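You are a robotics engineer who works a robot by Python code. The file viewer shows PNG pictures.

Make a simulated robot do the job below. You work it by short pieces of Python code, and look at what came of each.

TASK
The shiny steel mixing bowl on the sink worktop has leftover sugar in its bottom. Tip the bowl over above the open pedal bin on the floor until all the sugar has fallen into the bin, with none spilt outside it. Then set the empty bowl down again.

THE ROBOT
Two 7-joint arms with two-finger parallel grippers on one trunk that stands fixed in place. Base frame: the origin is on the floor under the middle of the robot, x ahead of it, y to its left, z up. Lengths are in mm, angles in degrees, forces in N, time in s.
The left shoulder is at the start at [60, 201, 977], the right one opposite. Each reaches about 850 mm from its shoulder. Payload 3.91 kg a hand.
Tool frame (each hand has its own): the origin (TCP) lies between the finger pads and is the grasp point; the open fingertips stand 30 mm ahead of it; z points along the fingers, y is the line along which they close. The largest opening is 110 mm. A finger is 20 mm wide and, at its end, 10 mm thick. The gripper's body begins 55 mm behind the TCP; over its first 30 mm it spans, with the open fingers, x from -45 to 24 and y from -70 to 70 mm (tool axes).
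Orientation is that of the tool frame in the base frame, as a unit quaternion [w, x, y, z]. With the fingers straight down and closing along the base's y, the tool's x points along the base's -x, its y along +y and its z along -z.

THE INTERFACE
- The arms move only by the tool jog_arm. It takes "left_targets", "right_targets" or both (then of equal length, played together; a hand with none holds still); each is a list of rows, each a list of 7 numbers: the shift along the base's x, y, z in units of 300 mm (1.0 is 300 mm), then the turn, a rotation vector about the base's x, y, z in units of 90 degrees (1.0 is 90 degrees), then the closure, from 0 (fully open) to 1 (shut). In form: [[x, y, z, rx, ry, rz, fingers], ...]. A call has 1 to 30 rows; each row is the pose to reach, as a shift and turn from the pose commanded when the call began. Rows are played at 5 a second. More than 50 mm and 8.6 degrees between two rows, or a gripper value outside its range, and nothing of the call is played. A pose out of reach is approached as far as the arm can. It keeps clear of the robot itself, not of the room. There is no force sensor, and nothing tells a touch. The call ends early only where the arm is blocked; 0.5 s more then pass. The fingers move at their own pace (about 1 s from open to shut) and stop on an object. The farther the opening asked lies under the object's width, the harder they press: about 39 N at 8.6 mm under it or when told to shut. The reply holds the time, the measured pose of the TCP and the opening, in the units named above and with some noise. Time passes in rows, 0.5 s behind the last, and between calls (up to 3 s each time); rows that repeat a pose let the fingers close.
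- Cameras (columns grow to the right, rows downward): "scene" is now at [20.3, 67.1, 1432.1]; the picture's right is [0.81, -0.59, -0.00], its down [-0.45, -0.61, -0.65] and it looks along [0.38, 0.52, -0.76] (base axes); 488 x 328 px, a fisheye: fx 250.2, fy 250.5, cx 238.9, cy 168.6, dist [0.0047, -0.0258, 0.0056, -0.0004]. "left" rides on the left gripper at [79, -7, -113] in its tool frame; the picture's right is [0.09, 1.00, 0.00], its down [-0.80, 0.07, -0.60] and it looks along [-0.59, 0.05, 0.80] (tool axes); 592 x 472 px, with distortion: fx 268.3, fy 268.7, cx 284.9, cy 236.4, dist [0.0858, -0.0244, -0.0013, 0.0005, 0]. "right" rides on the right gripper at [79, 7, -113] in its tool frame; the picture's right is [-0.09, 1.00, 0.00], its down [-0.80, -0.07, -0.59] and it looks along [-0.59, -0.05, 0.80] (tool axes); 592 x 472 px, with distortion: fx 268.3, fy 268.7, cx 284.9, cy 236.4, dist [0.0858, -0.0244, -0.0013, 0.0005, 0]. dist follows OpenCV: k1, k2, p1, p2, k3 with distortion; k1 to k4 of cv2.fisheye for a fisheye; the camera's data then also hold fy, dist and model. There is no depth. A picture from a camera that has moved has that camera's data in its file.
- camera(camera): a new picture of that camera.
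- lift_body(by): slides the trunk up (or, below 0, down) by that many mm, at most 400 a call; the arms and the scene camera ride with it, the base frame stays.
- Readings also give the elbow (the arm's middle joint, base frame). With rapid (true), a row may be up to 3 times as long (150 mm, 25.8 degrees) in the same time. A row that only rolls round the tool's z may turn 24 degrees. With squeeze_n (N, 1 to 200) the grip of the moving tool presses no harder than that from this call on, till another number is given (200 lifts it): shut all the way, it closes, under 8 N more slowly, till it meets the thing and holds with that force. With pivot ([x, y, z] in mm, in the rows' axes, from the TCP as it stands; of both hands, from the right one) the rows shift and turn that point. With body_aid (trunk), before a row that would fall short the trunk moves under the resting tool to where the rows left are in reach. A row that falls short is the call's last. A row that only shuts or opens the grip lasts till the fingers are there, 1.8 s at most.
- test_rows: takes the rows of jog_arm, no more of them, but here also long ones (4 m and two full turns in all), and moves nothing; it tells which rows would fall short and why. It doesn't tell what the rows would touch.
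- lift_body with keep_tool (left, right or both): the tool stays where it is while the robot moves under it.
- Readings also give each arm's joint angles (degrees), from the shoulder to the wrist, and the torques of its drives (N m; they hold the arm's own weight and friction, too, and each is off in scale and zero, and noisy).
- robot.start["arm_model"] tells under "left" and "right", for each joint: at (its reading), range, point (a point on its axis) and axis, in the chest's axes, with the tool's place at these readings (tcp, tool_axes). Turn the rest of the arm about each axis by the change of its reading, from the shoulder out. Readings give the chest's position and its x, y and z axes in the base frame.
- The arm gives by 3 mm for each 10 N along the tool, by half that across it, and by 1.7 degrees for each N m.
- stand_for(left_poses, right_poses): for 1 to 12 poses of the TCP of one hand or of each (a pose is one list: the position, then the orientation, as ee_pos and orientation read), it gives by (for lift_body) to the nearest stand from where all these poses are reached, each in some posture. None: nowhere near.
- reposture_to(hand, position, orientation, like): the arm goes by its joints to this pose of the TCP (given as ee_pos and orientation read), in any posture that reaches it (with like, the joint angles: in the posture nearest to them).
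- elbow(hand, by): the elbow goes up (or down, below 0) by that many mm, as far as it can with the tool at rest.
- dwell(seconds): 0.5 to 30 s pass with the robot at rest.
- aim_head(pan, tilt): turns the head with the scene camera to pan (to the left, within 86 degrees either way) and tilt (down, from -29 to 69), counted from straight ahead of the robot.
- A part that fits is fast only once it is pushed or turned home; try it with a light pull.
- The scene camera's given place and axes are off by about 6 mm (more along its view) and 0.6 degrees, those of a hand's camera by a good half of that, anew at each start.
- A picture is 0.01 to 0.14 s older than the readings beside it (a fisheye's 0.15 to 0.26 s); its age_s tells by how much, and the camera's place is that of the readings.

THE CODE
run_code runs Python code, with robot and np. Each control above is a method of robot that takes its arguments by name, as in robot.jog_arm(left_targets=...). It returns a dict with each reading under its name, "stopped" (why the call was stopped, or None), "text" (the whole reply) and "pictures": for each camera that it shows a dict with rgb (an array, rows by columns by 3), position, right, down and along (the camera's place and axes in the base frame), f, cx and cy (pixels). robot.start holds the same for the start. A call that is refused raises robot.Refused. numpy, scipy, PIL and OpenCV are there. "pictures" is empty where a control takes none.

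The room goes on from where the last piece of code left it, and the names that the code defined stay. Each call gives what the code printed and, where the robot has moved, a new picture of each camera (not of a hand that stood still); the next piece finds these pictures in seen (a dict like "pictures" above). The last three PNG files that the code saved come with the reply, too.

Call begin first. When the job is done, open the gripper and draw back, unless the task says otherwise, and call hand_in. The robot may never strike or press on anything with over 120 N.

Request:
begin()

```text
The code runs in /workdir/runs/start0.
t: 0.0
left_ee_pos: [421.0, 459.1, 1118.0]
left_orientation: [0.0, 0.001, 1.0, -0.001]
left_finger_gap: 110.2
left_joint angles: [16.0, 13.5, -4.1, 60.8, -18.0, 98.2, -23.7]
left_joint torques: [-3.4, -9.25, 0.74, -5.18, -0.01, -0.02, -0.05]
left_elbow: [137.0, 337.0, 1282.3]
right_ee_pos: [376.9, 3.0, 1219.9]
right_orientation: [-0.001, 0.001, 1.0, 0.0]
right_finger_gap: 109.8
right_joint angles: [-51.9, 28.4, -8.5, 51.8, -11.2, 113.8, 40.7]
right_joint torques: [-3.06, -9.16, 0.7, -6.25, 0.05, -0.03, 0.0]
right_elbow: [159.9, -183.9, 1297.6]
trunk travel left (down, up): [-421.0, 169.0]
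chest position: [2.1, 1.7, 977.8]
chest axes: [[1.0, -0.0004, -0.0015], [0.0004, 1.0, -0.001], [0.0015, 0.001, 1.0]]
head pan, tilt: [53.7, 49.4]
at 0 s; pictures: scene, right, left
```

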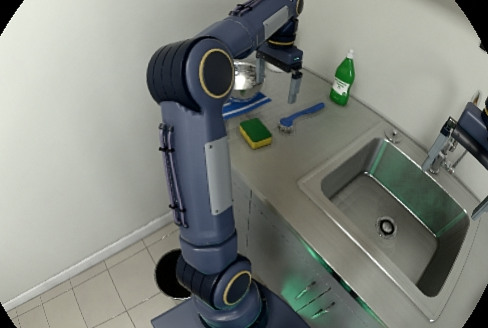

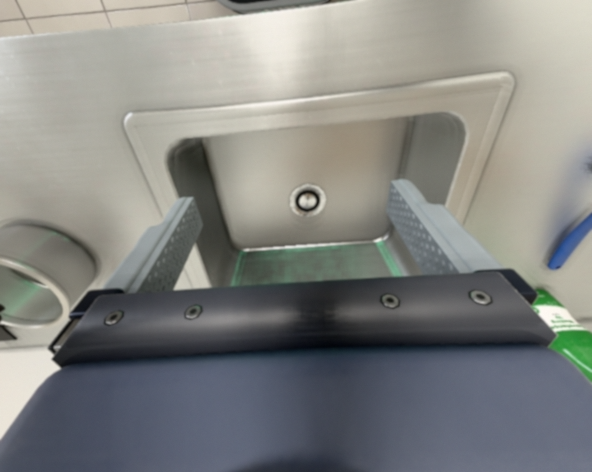

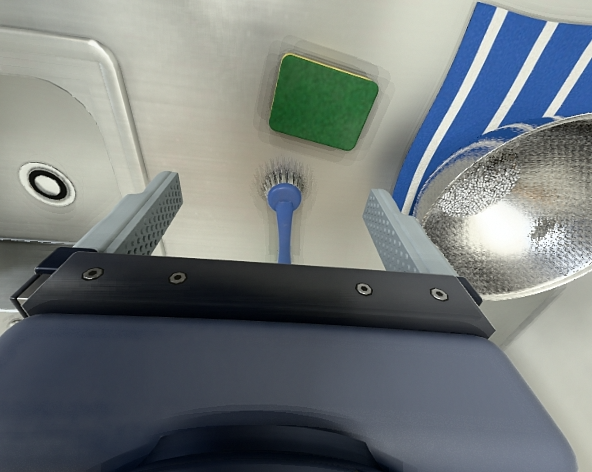

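```python
import cv2, numpy as np
from PIL import Image
print(robot.start.keys())
print(robot.start['arm_model'])
for k,p in robot.start['pictures'].items():
    print(k,{a:b for a,b in p.items() if a!='rgb'})
def save(p,name,s=2,crop=None):
    im=p['rgb'] if isinstance(p,dict) else p
    if crop: im=im[crop[1]:crop[3],crop[0]:crop[2]]
    Image.fromarray(cv2.resize(np.ascontiguousarray(im),None,fx=s,fy=s,interpolation=cv2.INTER_CUBIC)).save(name)
save(robot.start['pictures']['scene'],'scene.png',3)
save(robot.start['pictures']['left'],'left.png',2)
print(robot.start['text'])
```

```text
dict_keys(['stopped', 'text', 't', 'left_ee_pos', 'left_orientation', 'left_finger_gap', 'left_joint angles', 'left_joint torques', 'left_elbow', 'right_ee_pos', 'right_orientation', 'right_finger_gap', 'right_joint angles', 'right_joint torques', 'right_elbow', 'trunk travel left (down, up)', 'chest position', 'chest axes', 'head pan, tilt', 'pictures', 'arm_model'])
{'left': {'at': [16.02, 13.55, -4.07, 60.81, -18.04, 98.16, -23.71], 'range': [[-129.0, 129.0], [-84.0, 118.0], [-147.0, 147.0], [2.0, 152.0], [-164.0, 164.0], [-115.0, 115.0], [-172.0, 172.0]], 'point': [[58.8, 145.4, -150.7], [58.5, 200.4, 0.5], [81.2, 240.3, 91.0], [134.2, 333.3, 302.0], [224.7, 373.0, 316.4], [416.9, 457.3, 347.0], [417.1, 457.4, 277.0]], 'axis': [[-0.0014, 0.3419, 0.9397], [-0.2754, 0.9032, -0.3291], [-0.2238, -0.3932, -0.8918], [-0.3411, 0.8888, -0.3062], [-0.9062, -0.3975, -0.1442], [-0.4017, 0.9158, 0.0002], [-0.002, -0.0011, 1.0]], 'slides': [False, False, False, False, False, False, False], 'tcp': [417.3, 457.5, 142.0], 'tool_axes': [[-1.0, 0.0005, -0.002], [0.0005, 1.0, 0.0011], [0.002, 0.0011, -1.0]]}, 'right': {'at': [-51.91, 28.35, -8.52, 51.8, -11.17, 113.81, 40.68], 'range': [[-129.0, 129.0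], [-84.0, 118.0], [-147.0, 147.0], [2.0, 152.0], [-164.0, 164.0], [-115.0, 115.0], [-172.0, 172.0]], 'point': [[58.8, -147.1, -151.0], [58.5, -202.4, 0.1], [88.1, -197.5, 97.0], [157.1, -186.1, 323.0], [226.4, -126.7, 363.5], [373.6, -0.5, 449.5], [373.7, -0.4, 379.5]], 'axis': [[0.0014, 0.3439, -0.939], [-0.7874, 0.5793, 0.2109], [0.2915, 0.0484, 0.9554], [-0.6982, 0.6935, 0.178], [0.6941, 0.5948, 0.4054], [-0.651, 0.7591, 0.0009], [0.0009, 0.0019, -1.0]], 'slides': [False, False, False, False, False, False, False], 'tcp': [373.8, -0.1, 244.5], 'tool_axes': [[-1.0, 0.001, -0.0009], [0.001, 1.0, 0.0019], [0.0009, 0.0019, -1.0]]}}
scene {'position': array([  20.3,   67.1, 1432.1]), 'right': array([ 8.061e-01, -5.917e-01, -6.000e-04]), 'down': array([-0.4503, -0.6128, -0.6494]), 'along': array([ 0.3839,  0.5238, -0.7604]), 'f': 250.2, 'cx': 238.9, 'cy': 168.6, 'fy': 250.5, 'dist': array([ 0.0047, -0.0258,  0.0056, -0.0004]), 'model': 'fisheye', 'age_s': 0.204}
right {'position': array([ 298.9,    9.8, 1333.3]), 'right': array([8.95e-02, 9.96e-01, 1.00e-04]), 'down': array([ 0.802 , -0.0721,  0.5929]), 'along': array([ 0.5905, -0.053 , -0.8052]), 'f': 268.3, 'cx': 284.9, 'cy': 236.4, 'fy': 268.7, 'dist': array([ 0.0858, -0.0244, -0.0013,  0.0005,  0.    ]), 'model': 'radial', 'age_s': 0.026}
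left {'position': array([ 343.5,  453.6, 1229.6]), 'right': array([-0.0863,  0.9963, -0.0014]), 'down': array([0.8013, 0.0702, 0.594 ]), 'along': array([ 0.5919,  0.0501, -0.8044]), 'f': 268.3, 'cx': 284.9, 'cy': 236.4, 'fy': 268.7, 'dist': array([ 0.0858, -0.0244, -0.0013,  0.0005,  0.    ]), 'model': 'radial', 'age_s': 0.026}
t: 0.0
left_ee_pos: [421.0, 459.1, 1118.0]
left_orientation: [0.0, 0.001, 1.0, -0.001]
left_finger_gap: 110.2
left_joint angles: [16.0, 13.5, -4.1, 60.8, -18.0, 98.2, -23.7]
left_joint torques: [-3.4, -9.25, 0.74, -5.18, -0.01, -0.02, -0.05]
left_elbow: [137.0, 337.0, 1282.3]
right_ee_pos: [376.9, 3.0, 1219.9]
right_orientation: [-0.001, 0.001, 1.0, 0.0]
right_finger_gap: 109.8
right_joint angles: [-51.9, 28.4, -8.5, 51.8, -11.2, 113.8, 40.7]
right_joint torques: [-3.06, -9.16, 0.7, -6.25, 0.05, -0.03, 0.0]
right_elbow: [159.9, -183.9, 1297.6]
trunk travel left (down, up): [-421.0, 169.0]
chest position: [2.1, 1.7, 977.8]
chest axes: [[1.0, -0.0004, -0.0015], [0.0004, 1.0, -0.001], [0.0015, 0.001, 1.0]]
head pan, tilt: [53.7, 49.4]
at 0 s; pictures: scene.png, left.png
```

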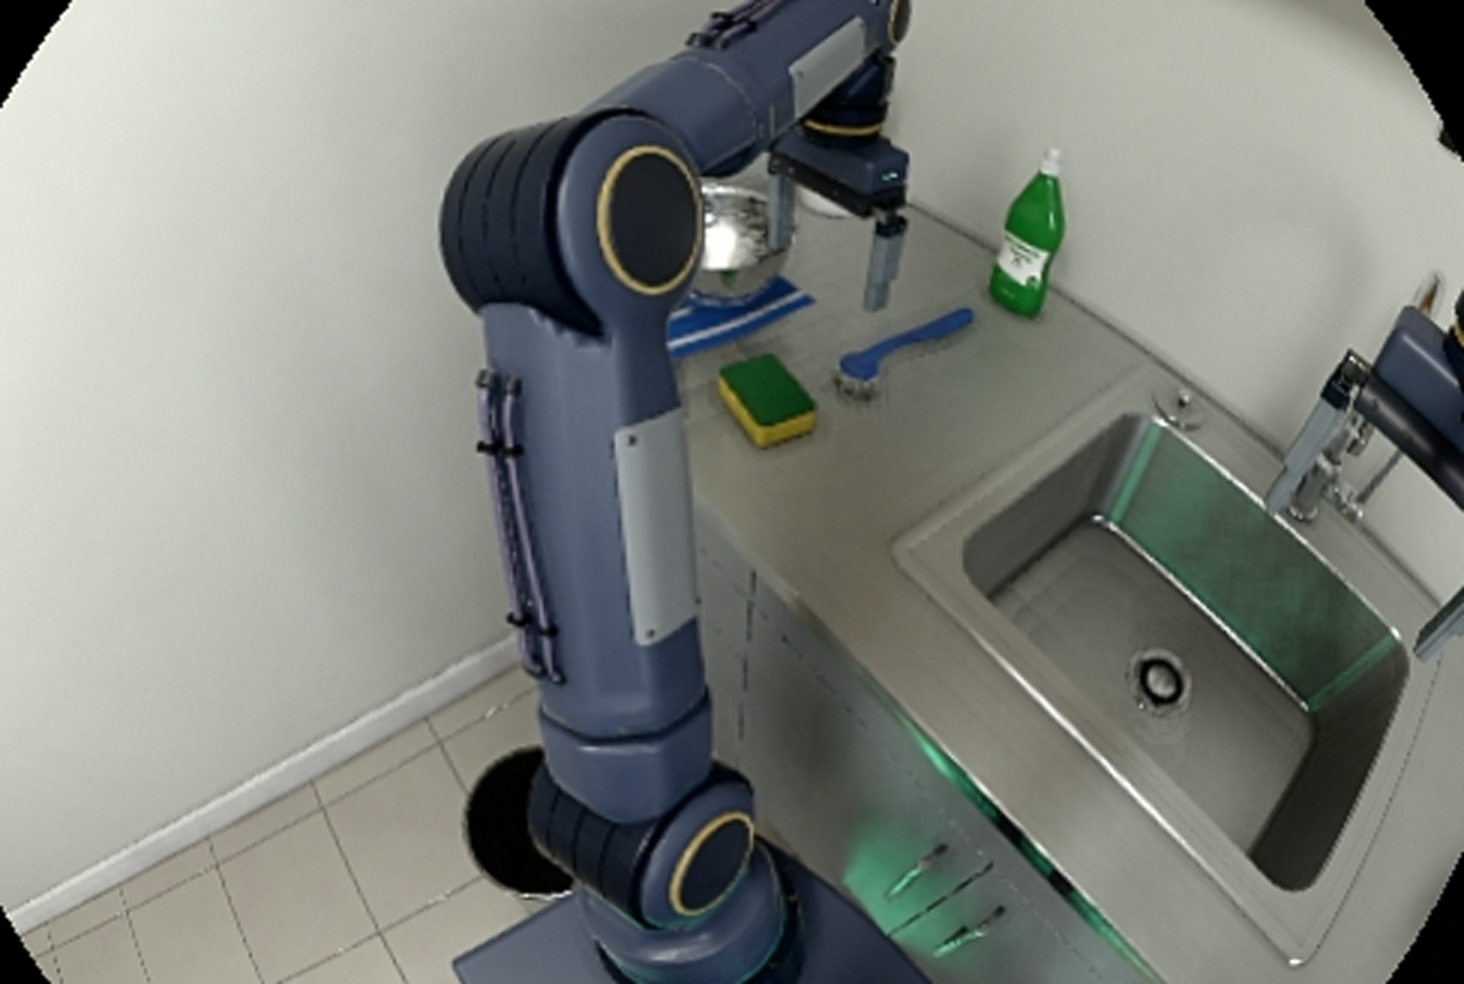

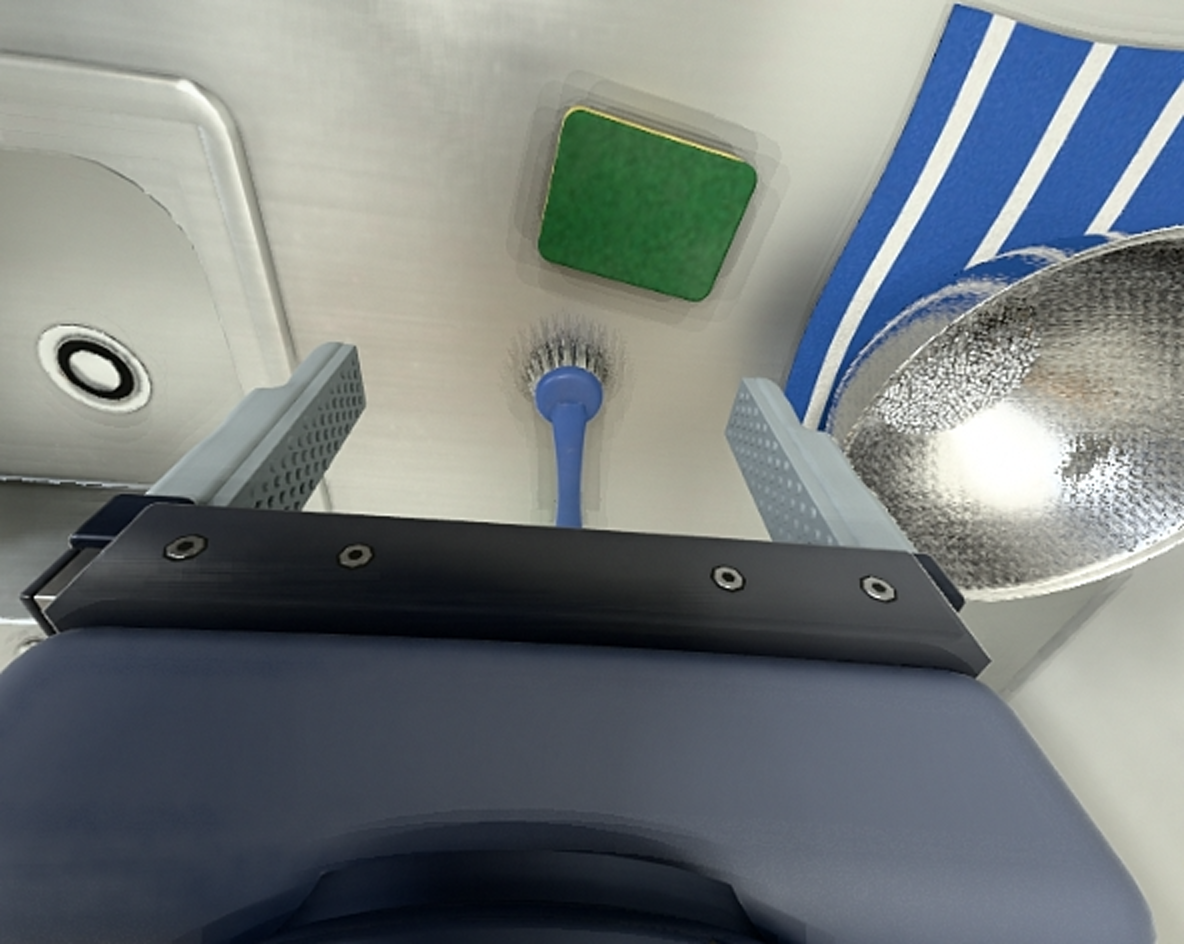

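```python
from scipy.spatial.transform import Rotation as Rot
def K(p): return np.array([[p['f'],0,p['cx']],[0,p.get('fy',p['f']),p['cy']],[0,0,1.]])
def Rc(p): return np.array([p['right'],p['down'],p['along']]).T
def ray(p,u,v):
    pt=np.array([[[u,v]]],float)
    if p['model']=='fisheye': n=cv2.fisheye.undistortPoints(pt,K(p),np.array(p['dist'],float))[0,0]
    else: n=cv2.undistortPointsIter(pt,K(p),np.array(p['dist'],float),None,None,(3,100,1e-9))[0,0]
    d=Rc(p)@np.array([n[0],n[1],1.]); return d/np.linalg.norm(d)
def onz(p,u,v,z):
    d=ray(p,u,v); return p['position']+d*(z-p['position'][2])/d[2]
def proj(p,X):
    X=np.atleast_2d(np.array(X,float)); c=(X-p['position'])@Rc(p)
    if p['model']=='fisheye': o=cv2.fisheye.projectPoints(c[:,None,:].copy(),np.zeros(3),np.zeros(3),K(p),np.array(p['dist'],float))[0]
    else: o=cv2.projectPoints(c.copy(),np.zeros(3),np.zeros(3),K(p),np.array(p['dist'],float))[0]
    return o.reshape(-1,2)
def tri(obs):
    A=np.zeros((3,3));b=np.zeros(3)
    for p,u,v in obs:
        d=ray(p,u,v);M=np.eye(3)-np.outer(d,d);A+=M;b+=M@p['position']
    X=np.linalg.solve(A,b)
    return X,[np.round(proj(p,X)[0]-[u,v],1) for p,u,v in obs]
np.set_printoptions(precision=2,suppress=True,linewidth=150)
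S0=robot.start['pictures']['scene'];L0=robot.start['pictures']['left'];R0=robot.start['pictures']['right']
print('drain',tri([(S0,1160/3,681/3),(L0,46,183),(R0,307,201)]))
print('sinkcorner',tri([(S0,895/3,550/3),(L0,95,41),(R0,513,73)]))
print('brush',tri([(S0,860/3,362/3),(L0,284,196)]))
print('sponge',tri([(S0,759/3,424/3),(L0,285,54)]))
print('cloth corner', onz(S0,815/3,300/3,870))
for z in (200,300,400): print(onz(S0,465/3,820/3,z),onz(S0,530/3,745/3,z),onz(S0,530/3,895/3,z))
print('wall',onz(S0,0,925/3,0),onz(S0,500/3,665/3,0))
```

```text
drain (array([614.92,  32.86, 753.59]), [array([ 0.3, -0.9]), array([0.7, 1.9]), array([-1. , -2.6])])
sinkcorner (array([369.96, 286.63, 926.59]), [array([-0.5, -0.7]), array([-0.4,  1.8]), array([-1.4, -1.2])])
brush (array([489.82, 463.55, 957.26]), [array([-0.7,  0.3]), array([-1.1,  1.8])])
sponge (array([357.31, 455.97, 949.46]), [array([ 0.8, -0. ]), array([ 1.8, -2.4])])
cloth corner [624.3  668.14 870.  ]
[-124.47  600.78  200.  ] [ 45.6 662.6 200. ] [-93.72 425.76 200.  ]
[-112.72  557.47  300.  ] [ 43.54 614.26 300.  ] [-84.46 396.65 300.  ]
[-100.97  514.15  400.  ] [ 41.49 565.93 400.  ] [-75.21 367.54 400.  ]
wall [-1545.6   1004.16     0.  ] [ 85.37 964.81   0.  ]
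at 0 s; pictures: none, as the robot has not moved
```

```python
def q2R(q): return Rot.from_quat([q[1],q[2],q[3],q[0]])
def R2q(R):
    q=R.as_quat(); return [q[3],q[0],q[1],q[2]]
state={'r':robot.start}
cmd={'left':[np.array(robot.start['left_ee_pos']),q2R(robot.start['left_orientation']),0.0],
     'right':[np.array(robot.start['right_ee_pos']),q2R(robot.start['right_orientation']),0.0]}
def show(r,h='left'):
    print('t',r['t'],'stopped',r['stopped'],'pos',r[h+'_ee_pos'],'q',r[h+'_orientation'],'gap',r[h+'_finger_gap'])
    print('  joints',r[h+'_joint angles'],'elbow',r[h+'_elbow'],'chest',r['chest position'],'tq',r[h+'_joint torques'])
def mkrows(h,poses,grip=None):
    p0,R0_,g0=cmd[h]; rows=[]
    for ps in poses:
        p,R=ps[0],ps[1]; g=ps[2] if len(ps)>2 else (g0 if grip is None else grip)
        rows.append(list((np.array(p)-p0)/300)+list((R*R0_.inv()).as_rotvec(degrees=True)/90)+[g])
    return [[float(x) for x in r] for r in rows]
def interp(p0,R0_,p1,R1,step=30,astep=6,smooth=True):
    p0=np.array(p0,float);p1=np.array(p1,float)
    rv=(R1*R0_.inv()).as_rotvec()
    n=max(np.linalg.norm(p1-p0)/step,np.degrees(np.linalg.norm(rv))/astep)
    if smooth: n*=1.5
    n=max(1,int(np.ceil(n)))
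    out=[]
    for i in range(1,n+1):
        s=i/n
        if smooth: s=s*s*(3-2*s)
        out.append((p0+(p1-p0)*s,Rot.from_rotvec(rv*s)*R0_))
    return out
def play(h,poses,grip=None,quiet=False,**kw):
    for i in range(0,len(poses),30):
        ch=poses[i:i+30]
        rows=mkrows(h,ch,grip)
        r=robot.jog_arm(**{h+'_targets':rows},**kw)
        state['r']=r
        cmd[h]=[np.array(ch[-1][0],float),ch[-1][1],rows[-1][6]]
        err=np.linalg.norm(np.array(r[h+'_ee_pos'])-cmd[h][0]); aerr=np.degrees((q2R(r[h+'_orientation'])*cmd[h][1].inv()).magnitude())
        if r['stopped'] or err>8 or aerr>4:
            print('!!! off',err,aerr); print(r['text']); 
            return r
    if not quiet: show(r,h)
    return r
def move(h,p=None,R=None,grip=None,step=30,astep=6,**kw):
    p0,R0_,g0=cmd[h]
    return play(h,interp(p0,R0_,p0 if p is None else p,R0_ if R is None else R,step,astep),grip,**kw)
def test(h,poses):
    r=robot.test_rows(**{h+'_targets':mkrows(h,poses)}); print(r['text']); return r
def pic(c): return robot.camera(camera=c)['pictures'][c]
Rdown=q2R([0,0,1,0])
test('left',[([421,459,1220],Rdown),([400,640,1220],Rdown)])
r=move('left',[421,459,1200],Rdown)
r=move('left',[380,640,1200],Rdown)
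print(r['text'])
L1=pic('left');S1=pic('scene');save(L1,'left.png',2);save(S1,'scene.png',3)
```

```text
left hand would fall short: row 1, 2 (row 1: joint 6 at its end (1 is at the shoulder); short by 19.0 mm and 0.0 degrees; the last pose is in reach with the trunk moved by 150.0 mm; with body_aid the robot looks for a place from which the rows are in reach)
t 2.0 stopped None pos [421.9, 457.7, 1200.9] q [0.001, 0.001, 1.0, -0.001] gap 110.2
  joints [4.8, 19.8, -19.4, 37.5, -13.2, 115.3, -29.3] elbow [174.1, 318.2, 1272.0] chest [2.1, 1.5, 978.3] tq [-2.99, -8.67, -0.25, -5.06, -0.05, -0.04, -0.06]
!!! off 157.4267131080364 0.6681702957088641
t: 3.1
left_ee_pos: [412.6, 486.0, 1202.1]
left_orientation: [0.003, 0.0, 1.0, 0.005]
left_finger_gap: 110.2
left_joint angles: [2.4, 21.6, -35.2, 34.5, -4.9, 115.2, -37.0]
left_joint torques: [-3.5, -8.95, -0.4, -4.95, -0.04, -0.11, -0.11]
left_elbow: [184.3, 311.9, 1271.5]
left hand out of reach, approached as far as the arm can: row 3 (row 3: joint 6 at its end (1 is at the shoulder); short by 12.0 mm and 1.0 degrees)
right_ee_pos: [377.0, 2.9, 1220.0]
right_orientation: [-0.002, 0.001, 1.0, -0.001]
right_finger_gap: 109.8
right_joint angles: [-51.9, 28.4, -8.5, 51.8, -11.2, 113.8, 40.7]
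right_joint torques: [-2.7, -9.27, 0.52, -5.66, 0.08, -0.01, 0.02]
right_elbow: [158.9, -184.9, 1301.0]
left joints allow a turn about the tool's z of: [140.0, -210.0]
trunk travel left (down, up): [-421.0, 169.0]
chest position: [2.2, 1.7, 978.2]
chest axes: [[1.0, 0.0, -0.0016], [0.0, 1.0, -0.001], [0.0016, 0.001, 1.0]]
head pan, tilt: [53.7, 49.4]
t: 3.1
left_ee_pos: [412.6, 486.0, 1202.1]
left_orientation: [0.003, 0.0, 1.0, 0.005]
left_finger_gap: 110.2
left_joint angles: [2.4, 21.6, -35.2, 34.5, -4.9, 115.2, -37.0]
left_joint torques: [-3.5, -8.95, -0.4, -4.95, -0.04, -0.11, -0.11]
left_elbow: [184.3, 311.9, 1271.5]
left hand out of reach, approached as far as the arm can: row 3 (row 3: joint 6 at its end (1 is at the shoulder); short by 12.0 mm and 1.0 degrees)
right_ee_pos: [377.0, 2.9, 1220.0]
right_orientation: [-0.002, 0.001, 1.0, -0.001]
right_finger_gap: 109.8
right_joint angles: [-51.9, 28.4, -8.5, 51.8, -11.2, 113.8, 40.7]
right_joint torques: [-2.7, -9.27, 0.52, -5.66, 0.08, -0.01, 0.02]
right_elbow: [158.9, -184.9, 1301.0]
left joints allow a turn about the tool's z of: [140.0, -210.0]
trunk travel left (down, up): [-421.0, 169.0]
chest position: [2.2, 1.7, 978.2]
chest axes: [[1.0, 0.0, -0.0016], [0.0, 1.0, -0.001], [0.0016, 0.001, 1.0]]
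head pan, tilt: [53.7, 49.4]
at 3 s; pictures: scene, left, left.png, scene.png
```

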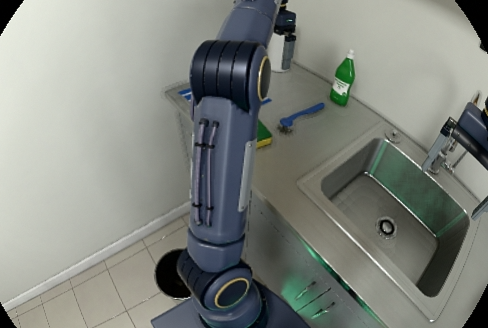

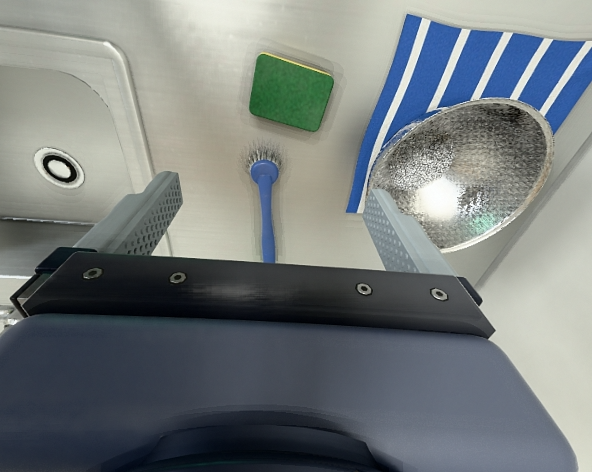

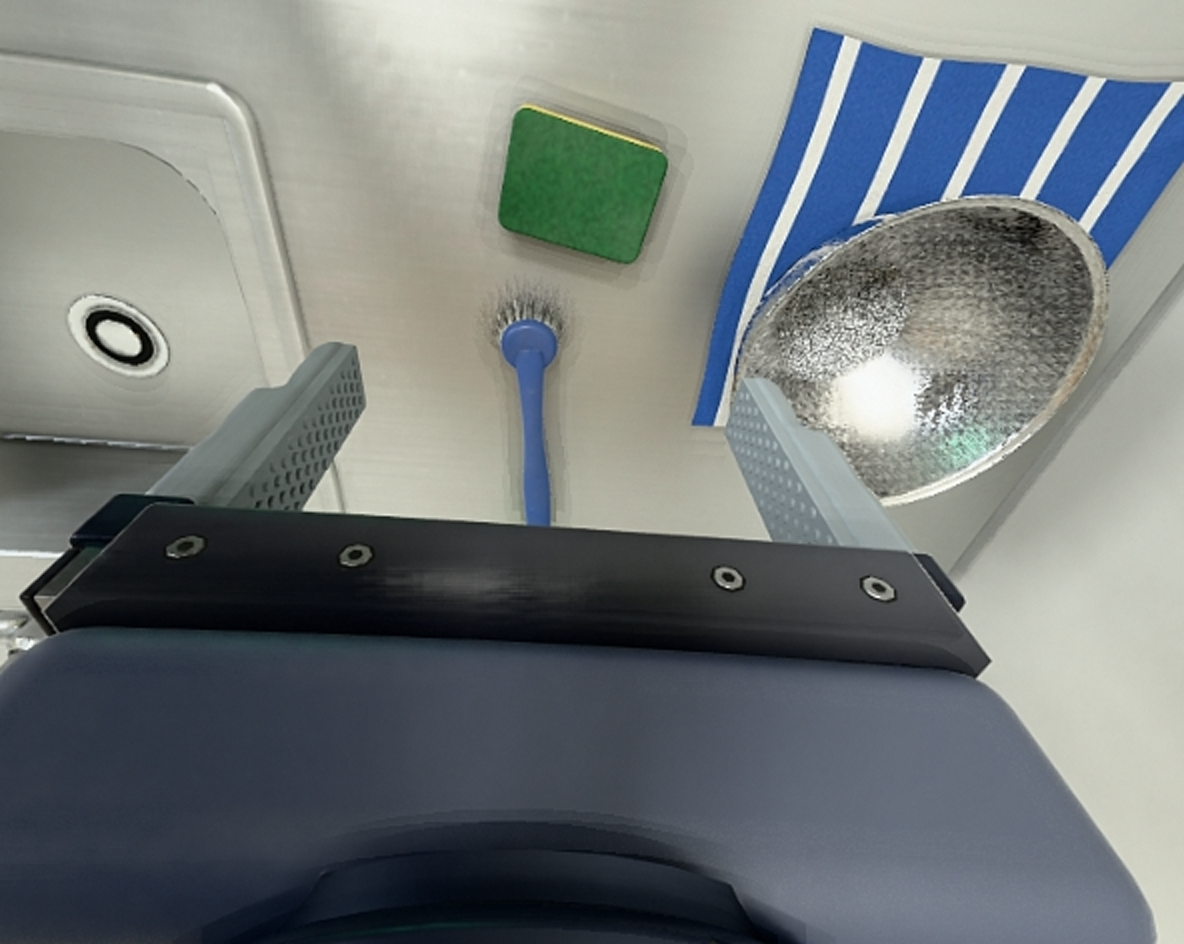

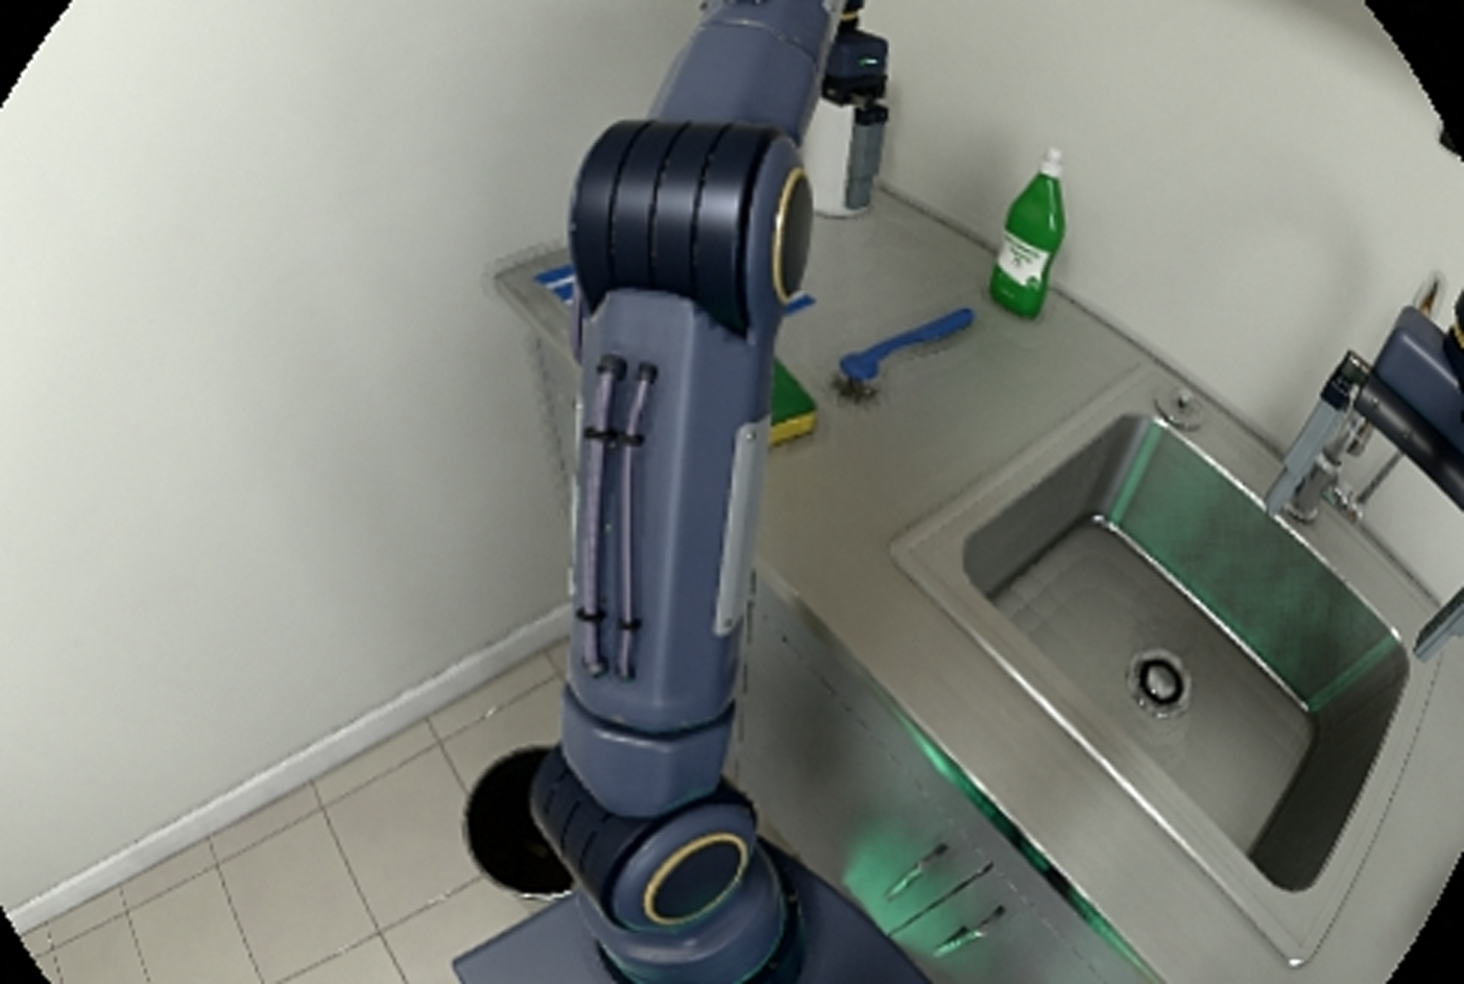

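```python
def sync(h,r=None):
    r=r or state['r']; cmd[h][0]=np.array(r[h+'_ee_pos']); cmd[h][1]=q2R(r[h+'_orientation'])
sync('left')
r=robot.aim_head(pan=20,tilt=5); Sa=pic('scene'); save(Sa,'a.png',2)
r=robot.aim_head(pan=85,tilt=30); Sb=pic('scene'); save(Sb,'b.png',2)
r=robot.aim_head(pan=85,tilt=65); Sc=pic('scene'); save(Sc,'c.png',3)
state['r']=r
```

```text
at 8 s; pictures: scene, a.png, b.png, c.png
```

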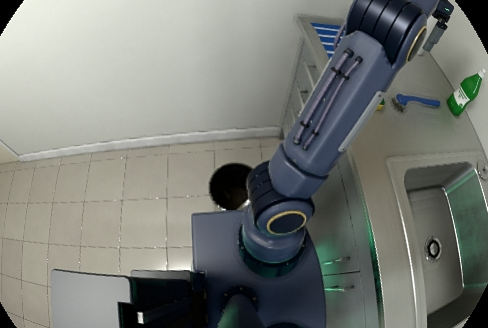

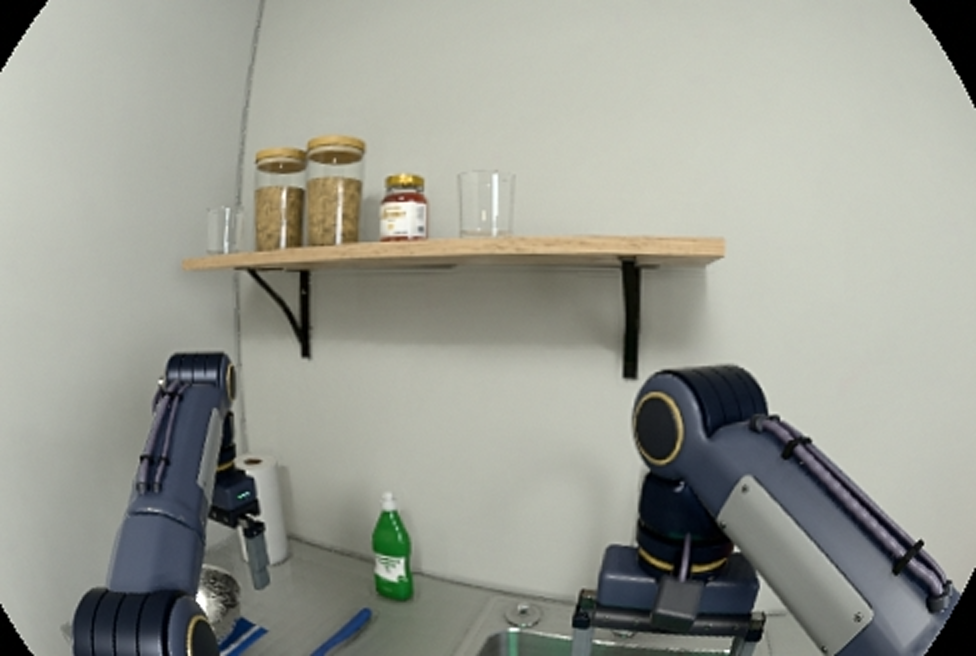

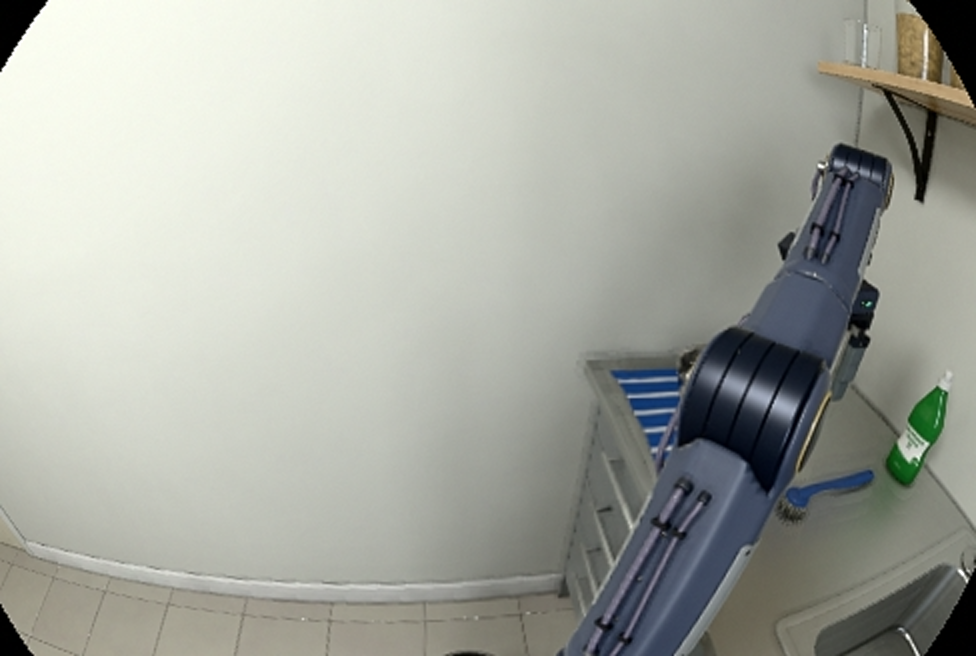

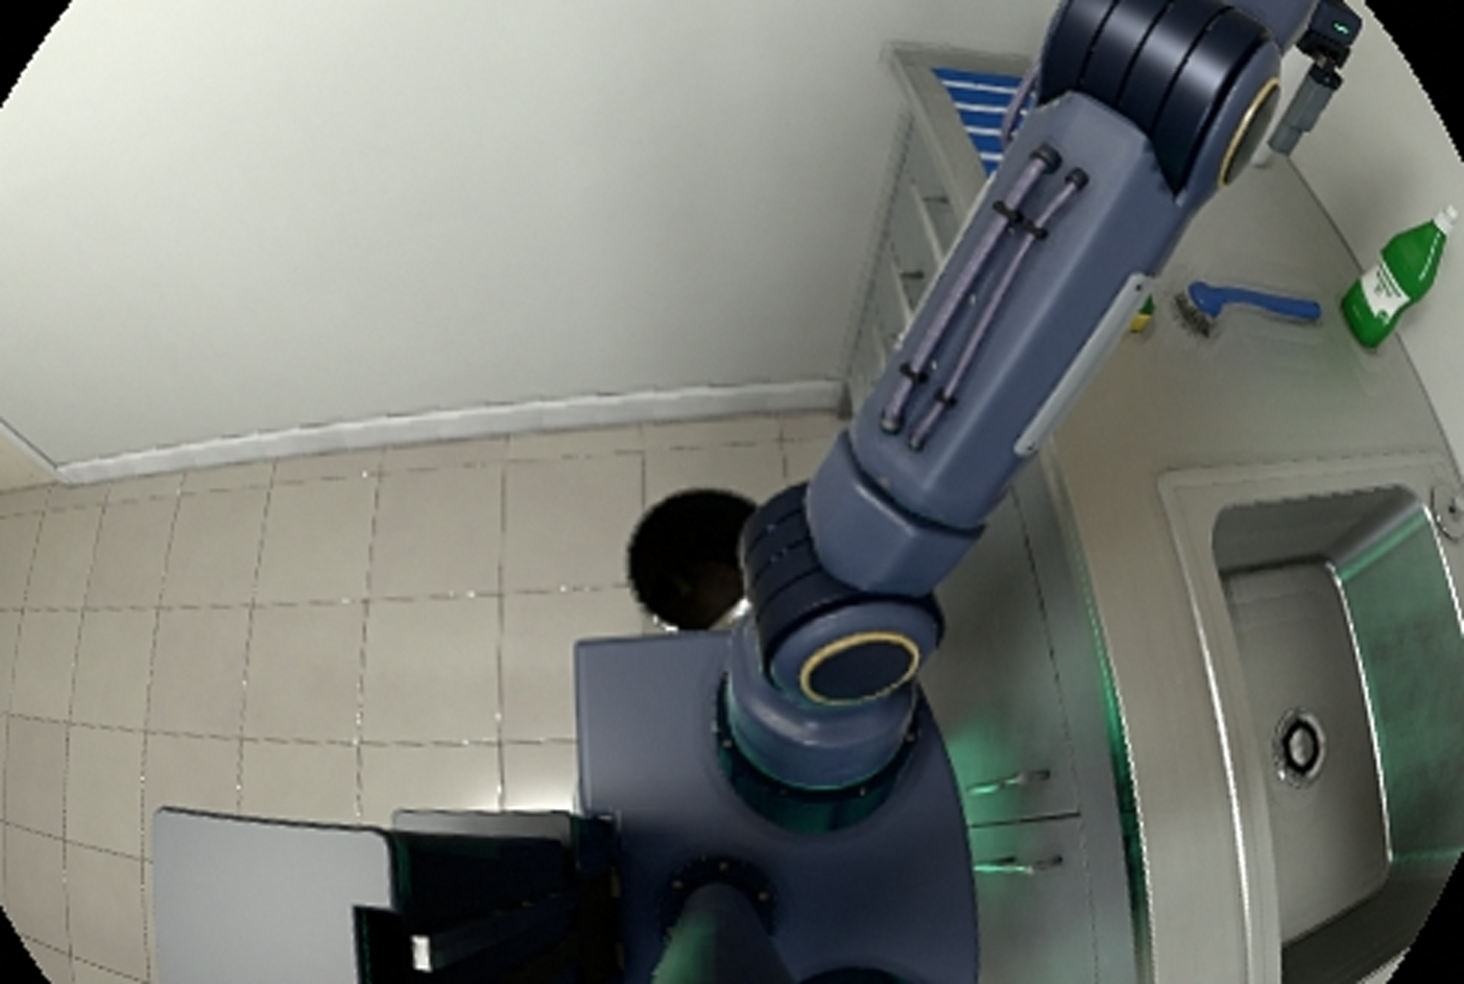

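```python
print('shelf',tri([(Sa,183/2,262/2),(Sb,819/2,66/2)]))
print('corner',onz(Sb,583/2,360/2,920),onz(Sc,888/3,48/3,920), onz(Sc,1075/3,540/3,920))
r=robot.lift_body(by=140,keep_tool='both'); state['r']=r; show(r); show(r,'right'); sync('left'); sync('right')
test('left',[([350,680,1200],Rdown)])
```

```text
shelf (array([ 673.52,  861.69, 1566.33]), [array([0.4, 1.6]), array([-0.3, -1.7])])
corner [266.35 919.83 920.  ] [270.06 915.06 920.  ] [268.36 240.69 920.  ]
t 10.3 stopped None pos [412.4, 486.2, 1199.6] q [0.003, 0.0, 1.0, 0.005] gap 110.2
  joints [-1.9, 15.3, -37.0, 69.4, -7.8, 86.3, -33.6] elbow [148.3, 309.9, 1421.7] chest [1.4, 1.1, 1115.0] tq [-3.38, -7.84, 0.21, -5.92, -0.04, 0.03, -0.08]
t 10.3 stopped None pos [377.8, 3.1, 1218.2] q [-0.002, 0.001, 1.0, -0.001] gap 109.8
  joints [-49.9, 23.6, -9.5, 83.0, -11.2, 87.1, 42.8] elbow [144.2, -211.4, 1443.6] chest [1.4, 1.1, 1115.0] tq [-2.99, -8.61, 1.34, -6.9, 0.05, 0.09, -0.01]
every row is in reach
at 10 s; pictures: scene
```

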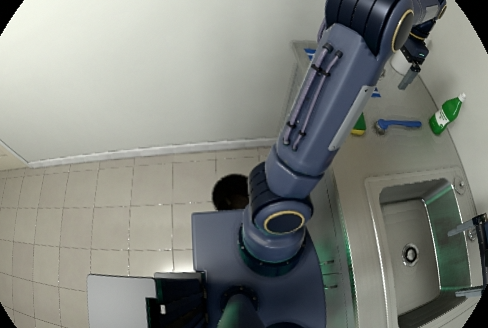

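```python
r=move('left',[350,690,1200],Rdown)
L2=pic('left');save(L2,'left.png',2)
r=robot.aim_head(pan=55,tilt=45); S2=pic('scene'); save(S2,'scene.png',3)
```

```text
t 13.0 stopped None pos [349.5, 689.2, 1201.1] q [0.002, 0.001, 1.0, 0.001] gap 110.2
  joints [41.6, 35.7, -34.7, 25.0, 12.6, 104.4, -62.6] elbow [205.0, 418.8, 1332.3] chest [1.8, 1.3, 1115.3] tq [-3.7, -14.73, -1.35, -5.3, -0.09, -0.06, -0.06]
at 14 s; pictures: scene, left, left.png, scene.png
```

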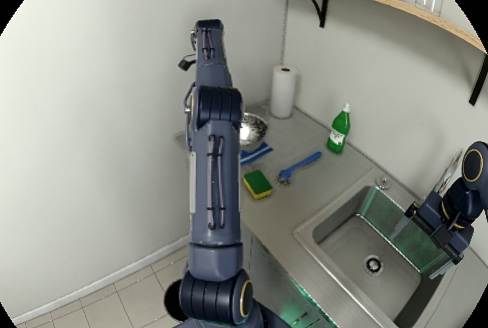

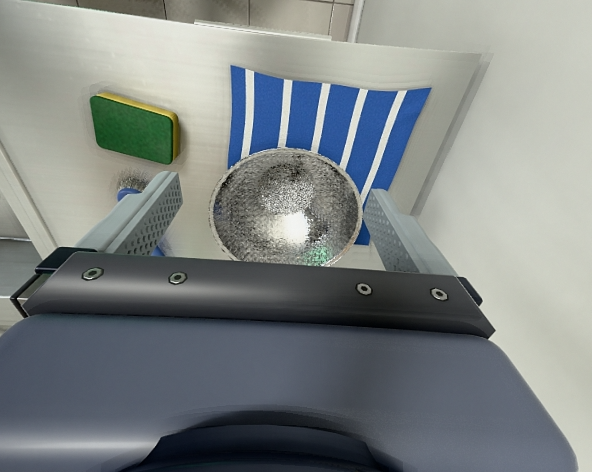

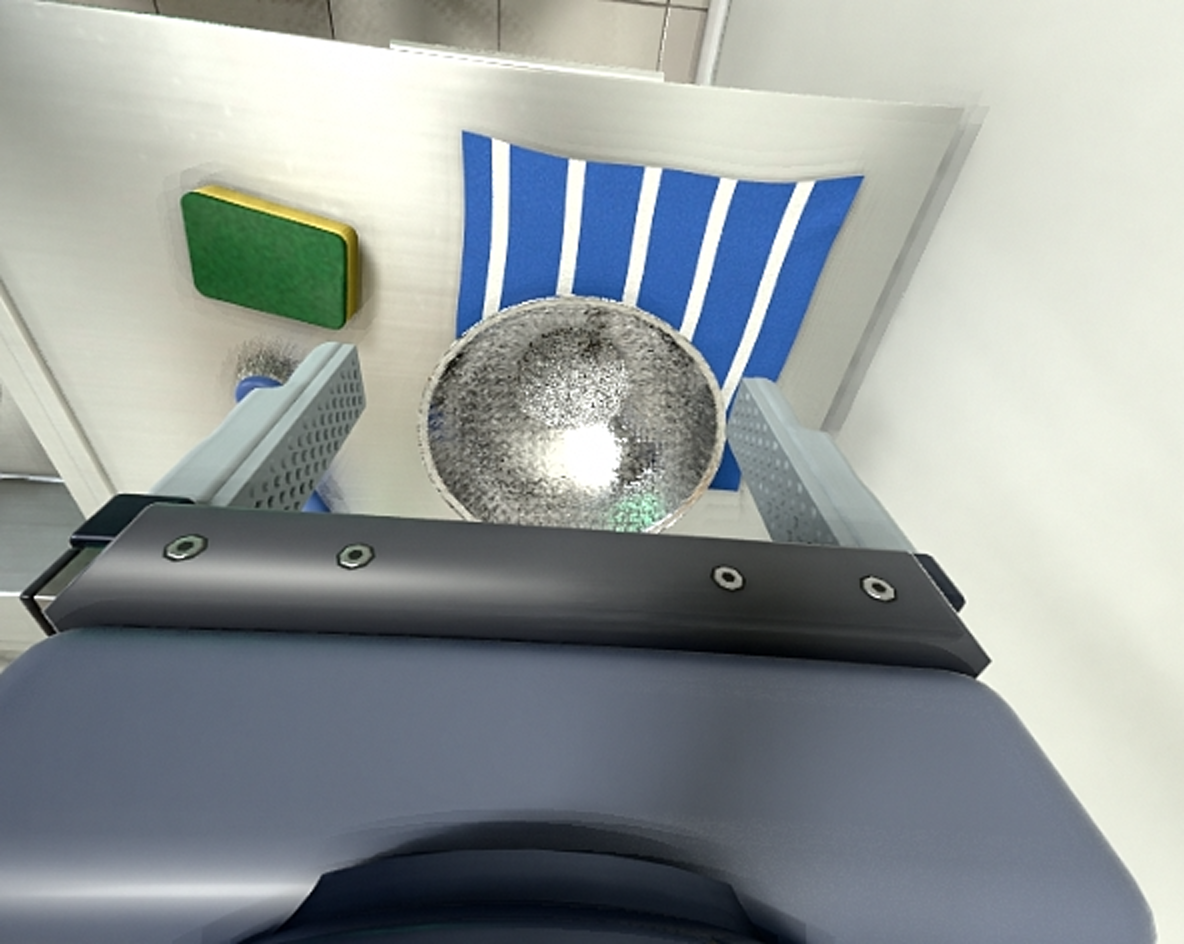

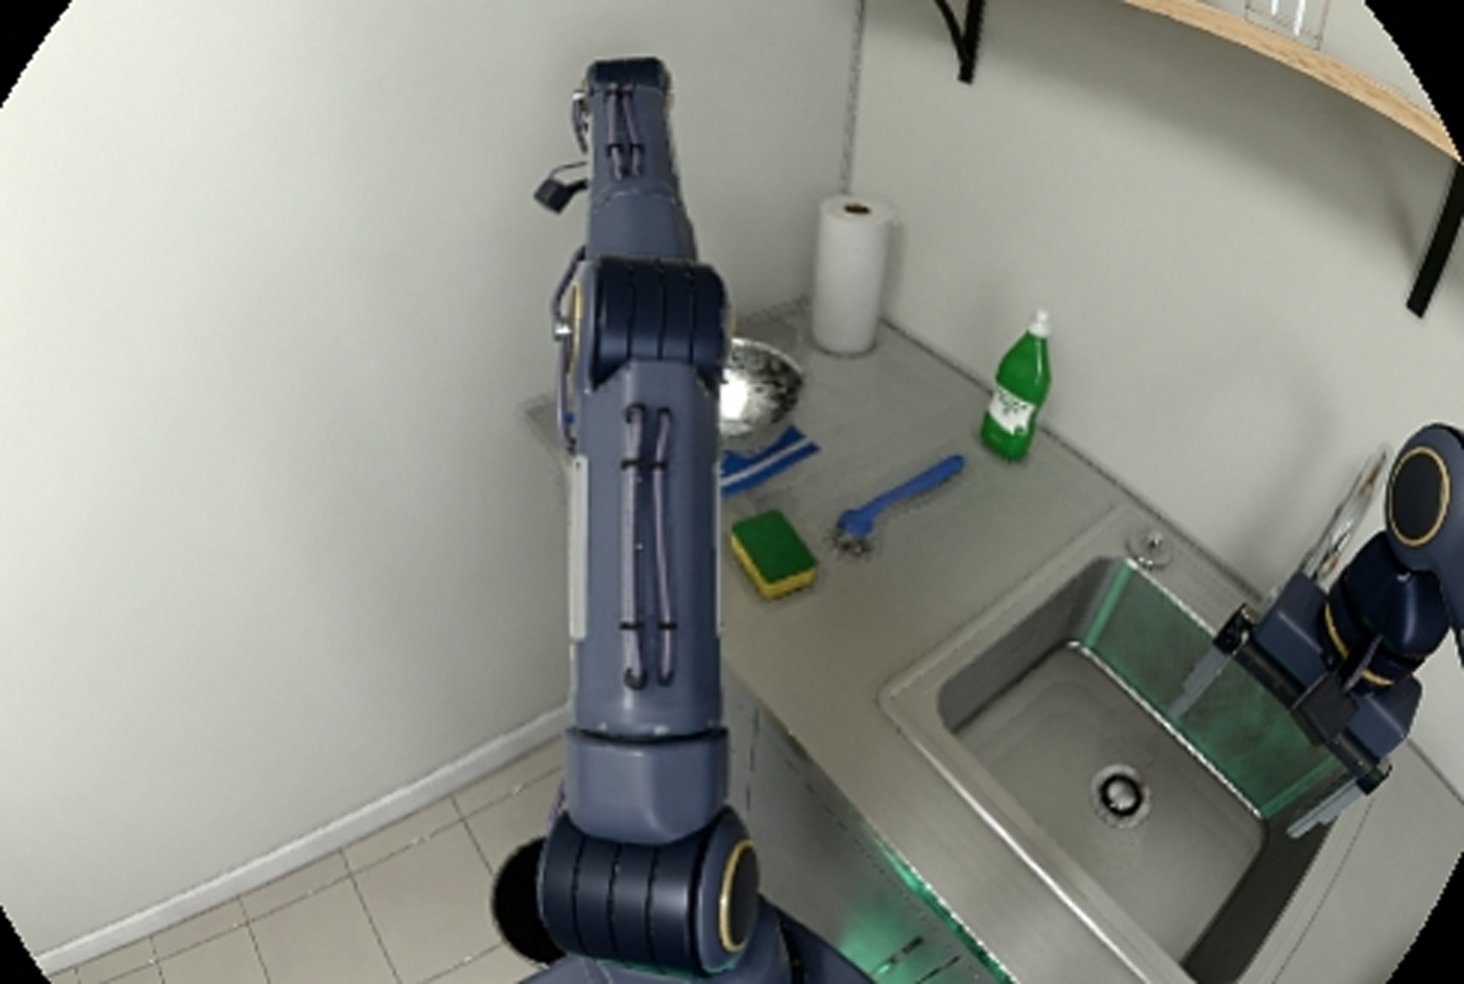

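```python
from scipy.optimize import least_squares
def fitcircle(obs,x0):
    def res(x):
        o=[]
        for p,pts in obs:
            for u,v in pts:
                X=onz(p,u,v,x[2]); o.append(np.hypot(X[0]-x[0],X[1]-x[1])-x[3])
        return o
    s=least_squares(res,x0); return s.x,np.array(s.fun)
obsB=[(L2,np.array([(418,425),(440,360),(500,311),(575,295),(650,311),(705,360),(727,430),(710,485),(665,532),(455,515),(428,475)])/2-0.25),
(L1,np.array([(1000,195),(1070,215),(1108,290),(1085,375),(1020,450),(940,494),(890,504),(900,213),(820,262),(765,325)])/2-0.25),
(L0,np.array([(1180,226),(1100,240),(1000,290),(900,375),(1000,600),(1100,580),(1180,545)])/2-0.25)]
xB,f=fitcircle(obsB,[450,700,1020,100]);print(xB,f)
def draw(p,curves,s=3,crop=None,name='o.png'):
    im=cv2.resize(np.ascontiguousarray(p['rgb']),None,fx=s,fy=s,interpolation=cv2.INTER_CUBIC)
    cols=[(255,0,0),(0,255,0),(255,0,255),(0,255,255),(255,255,0)]
    for i,c in enumerate(curves):
        for u,v in proj(p,c):
            if abs(u)<2000 and abs(v)<2000: cv2.circle(im,(int((u+.5)*s),int((v+.5)*s)),1,cols[i%5],-1)
    if crop: im=im[crop[1]*s:crop[3]*s,crop[0]*s:crop[2]*s]
    Image.fromarray(im).save(name)
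def circ(x,y,z,r,n=72):
    a=np.linspace(0,2*np.pi,n,endpoint=False); return np.c_[x+r*np.cos(a),y+r*np.sin(a),z+0*a]
draw(L2,[circ(*xB)],6,(190,120,390,280),'a.png')
draw(L1,[circ(*xB)],5,(340,80,580,270),'b.png')
draw(S0,[circ(*xB)],10,(215,40,295,120),'c.png')
print(tri([(L2,463/2,131/2),(L1,813/2,28/2),(L0,953/2,5/2)]))
```

```text
[ 476.68  701.32 1008.59  103.64] [-0.17 -0.08  0.51  0.99  1.63  0.01  0.28 -0.02  1.3   2.11  0.41 -0.51 -0.72 -2.28 -1.16  1.71  1.46 -2.59  0.62 -0.12 -1.77 -0.68  1.95  0.71
 -2.44 -0.69  0.17 -0.62]
(array([313.32, 618.64, 905.83]), [array([0.1, 0.6]), array([0.2, 0.1]), array([-0.1, -0.9])])
at 14 s; pictures: a.png, b.png, c.png
```

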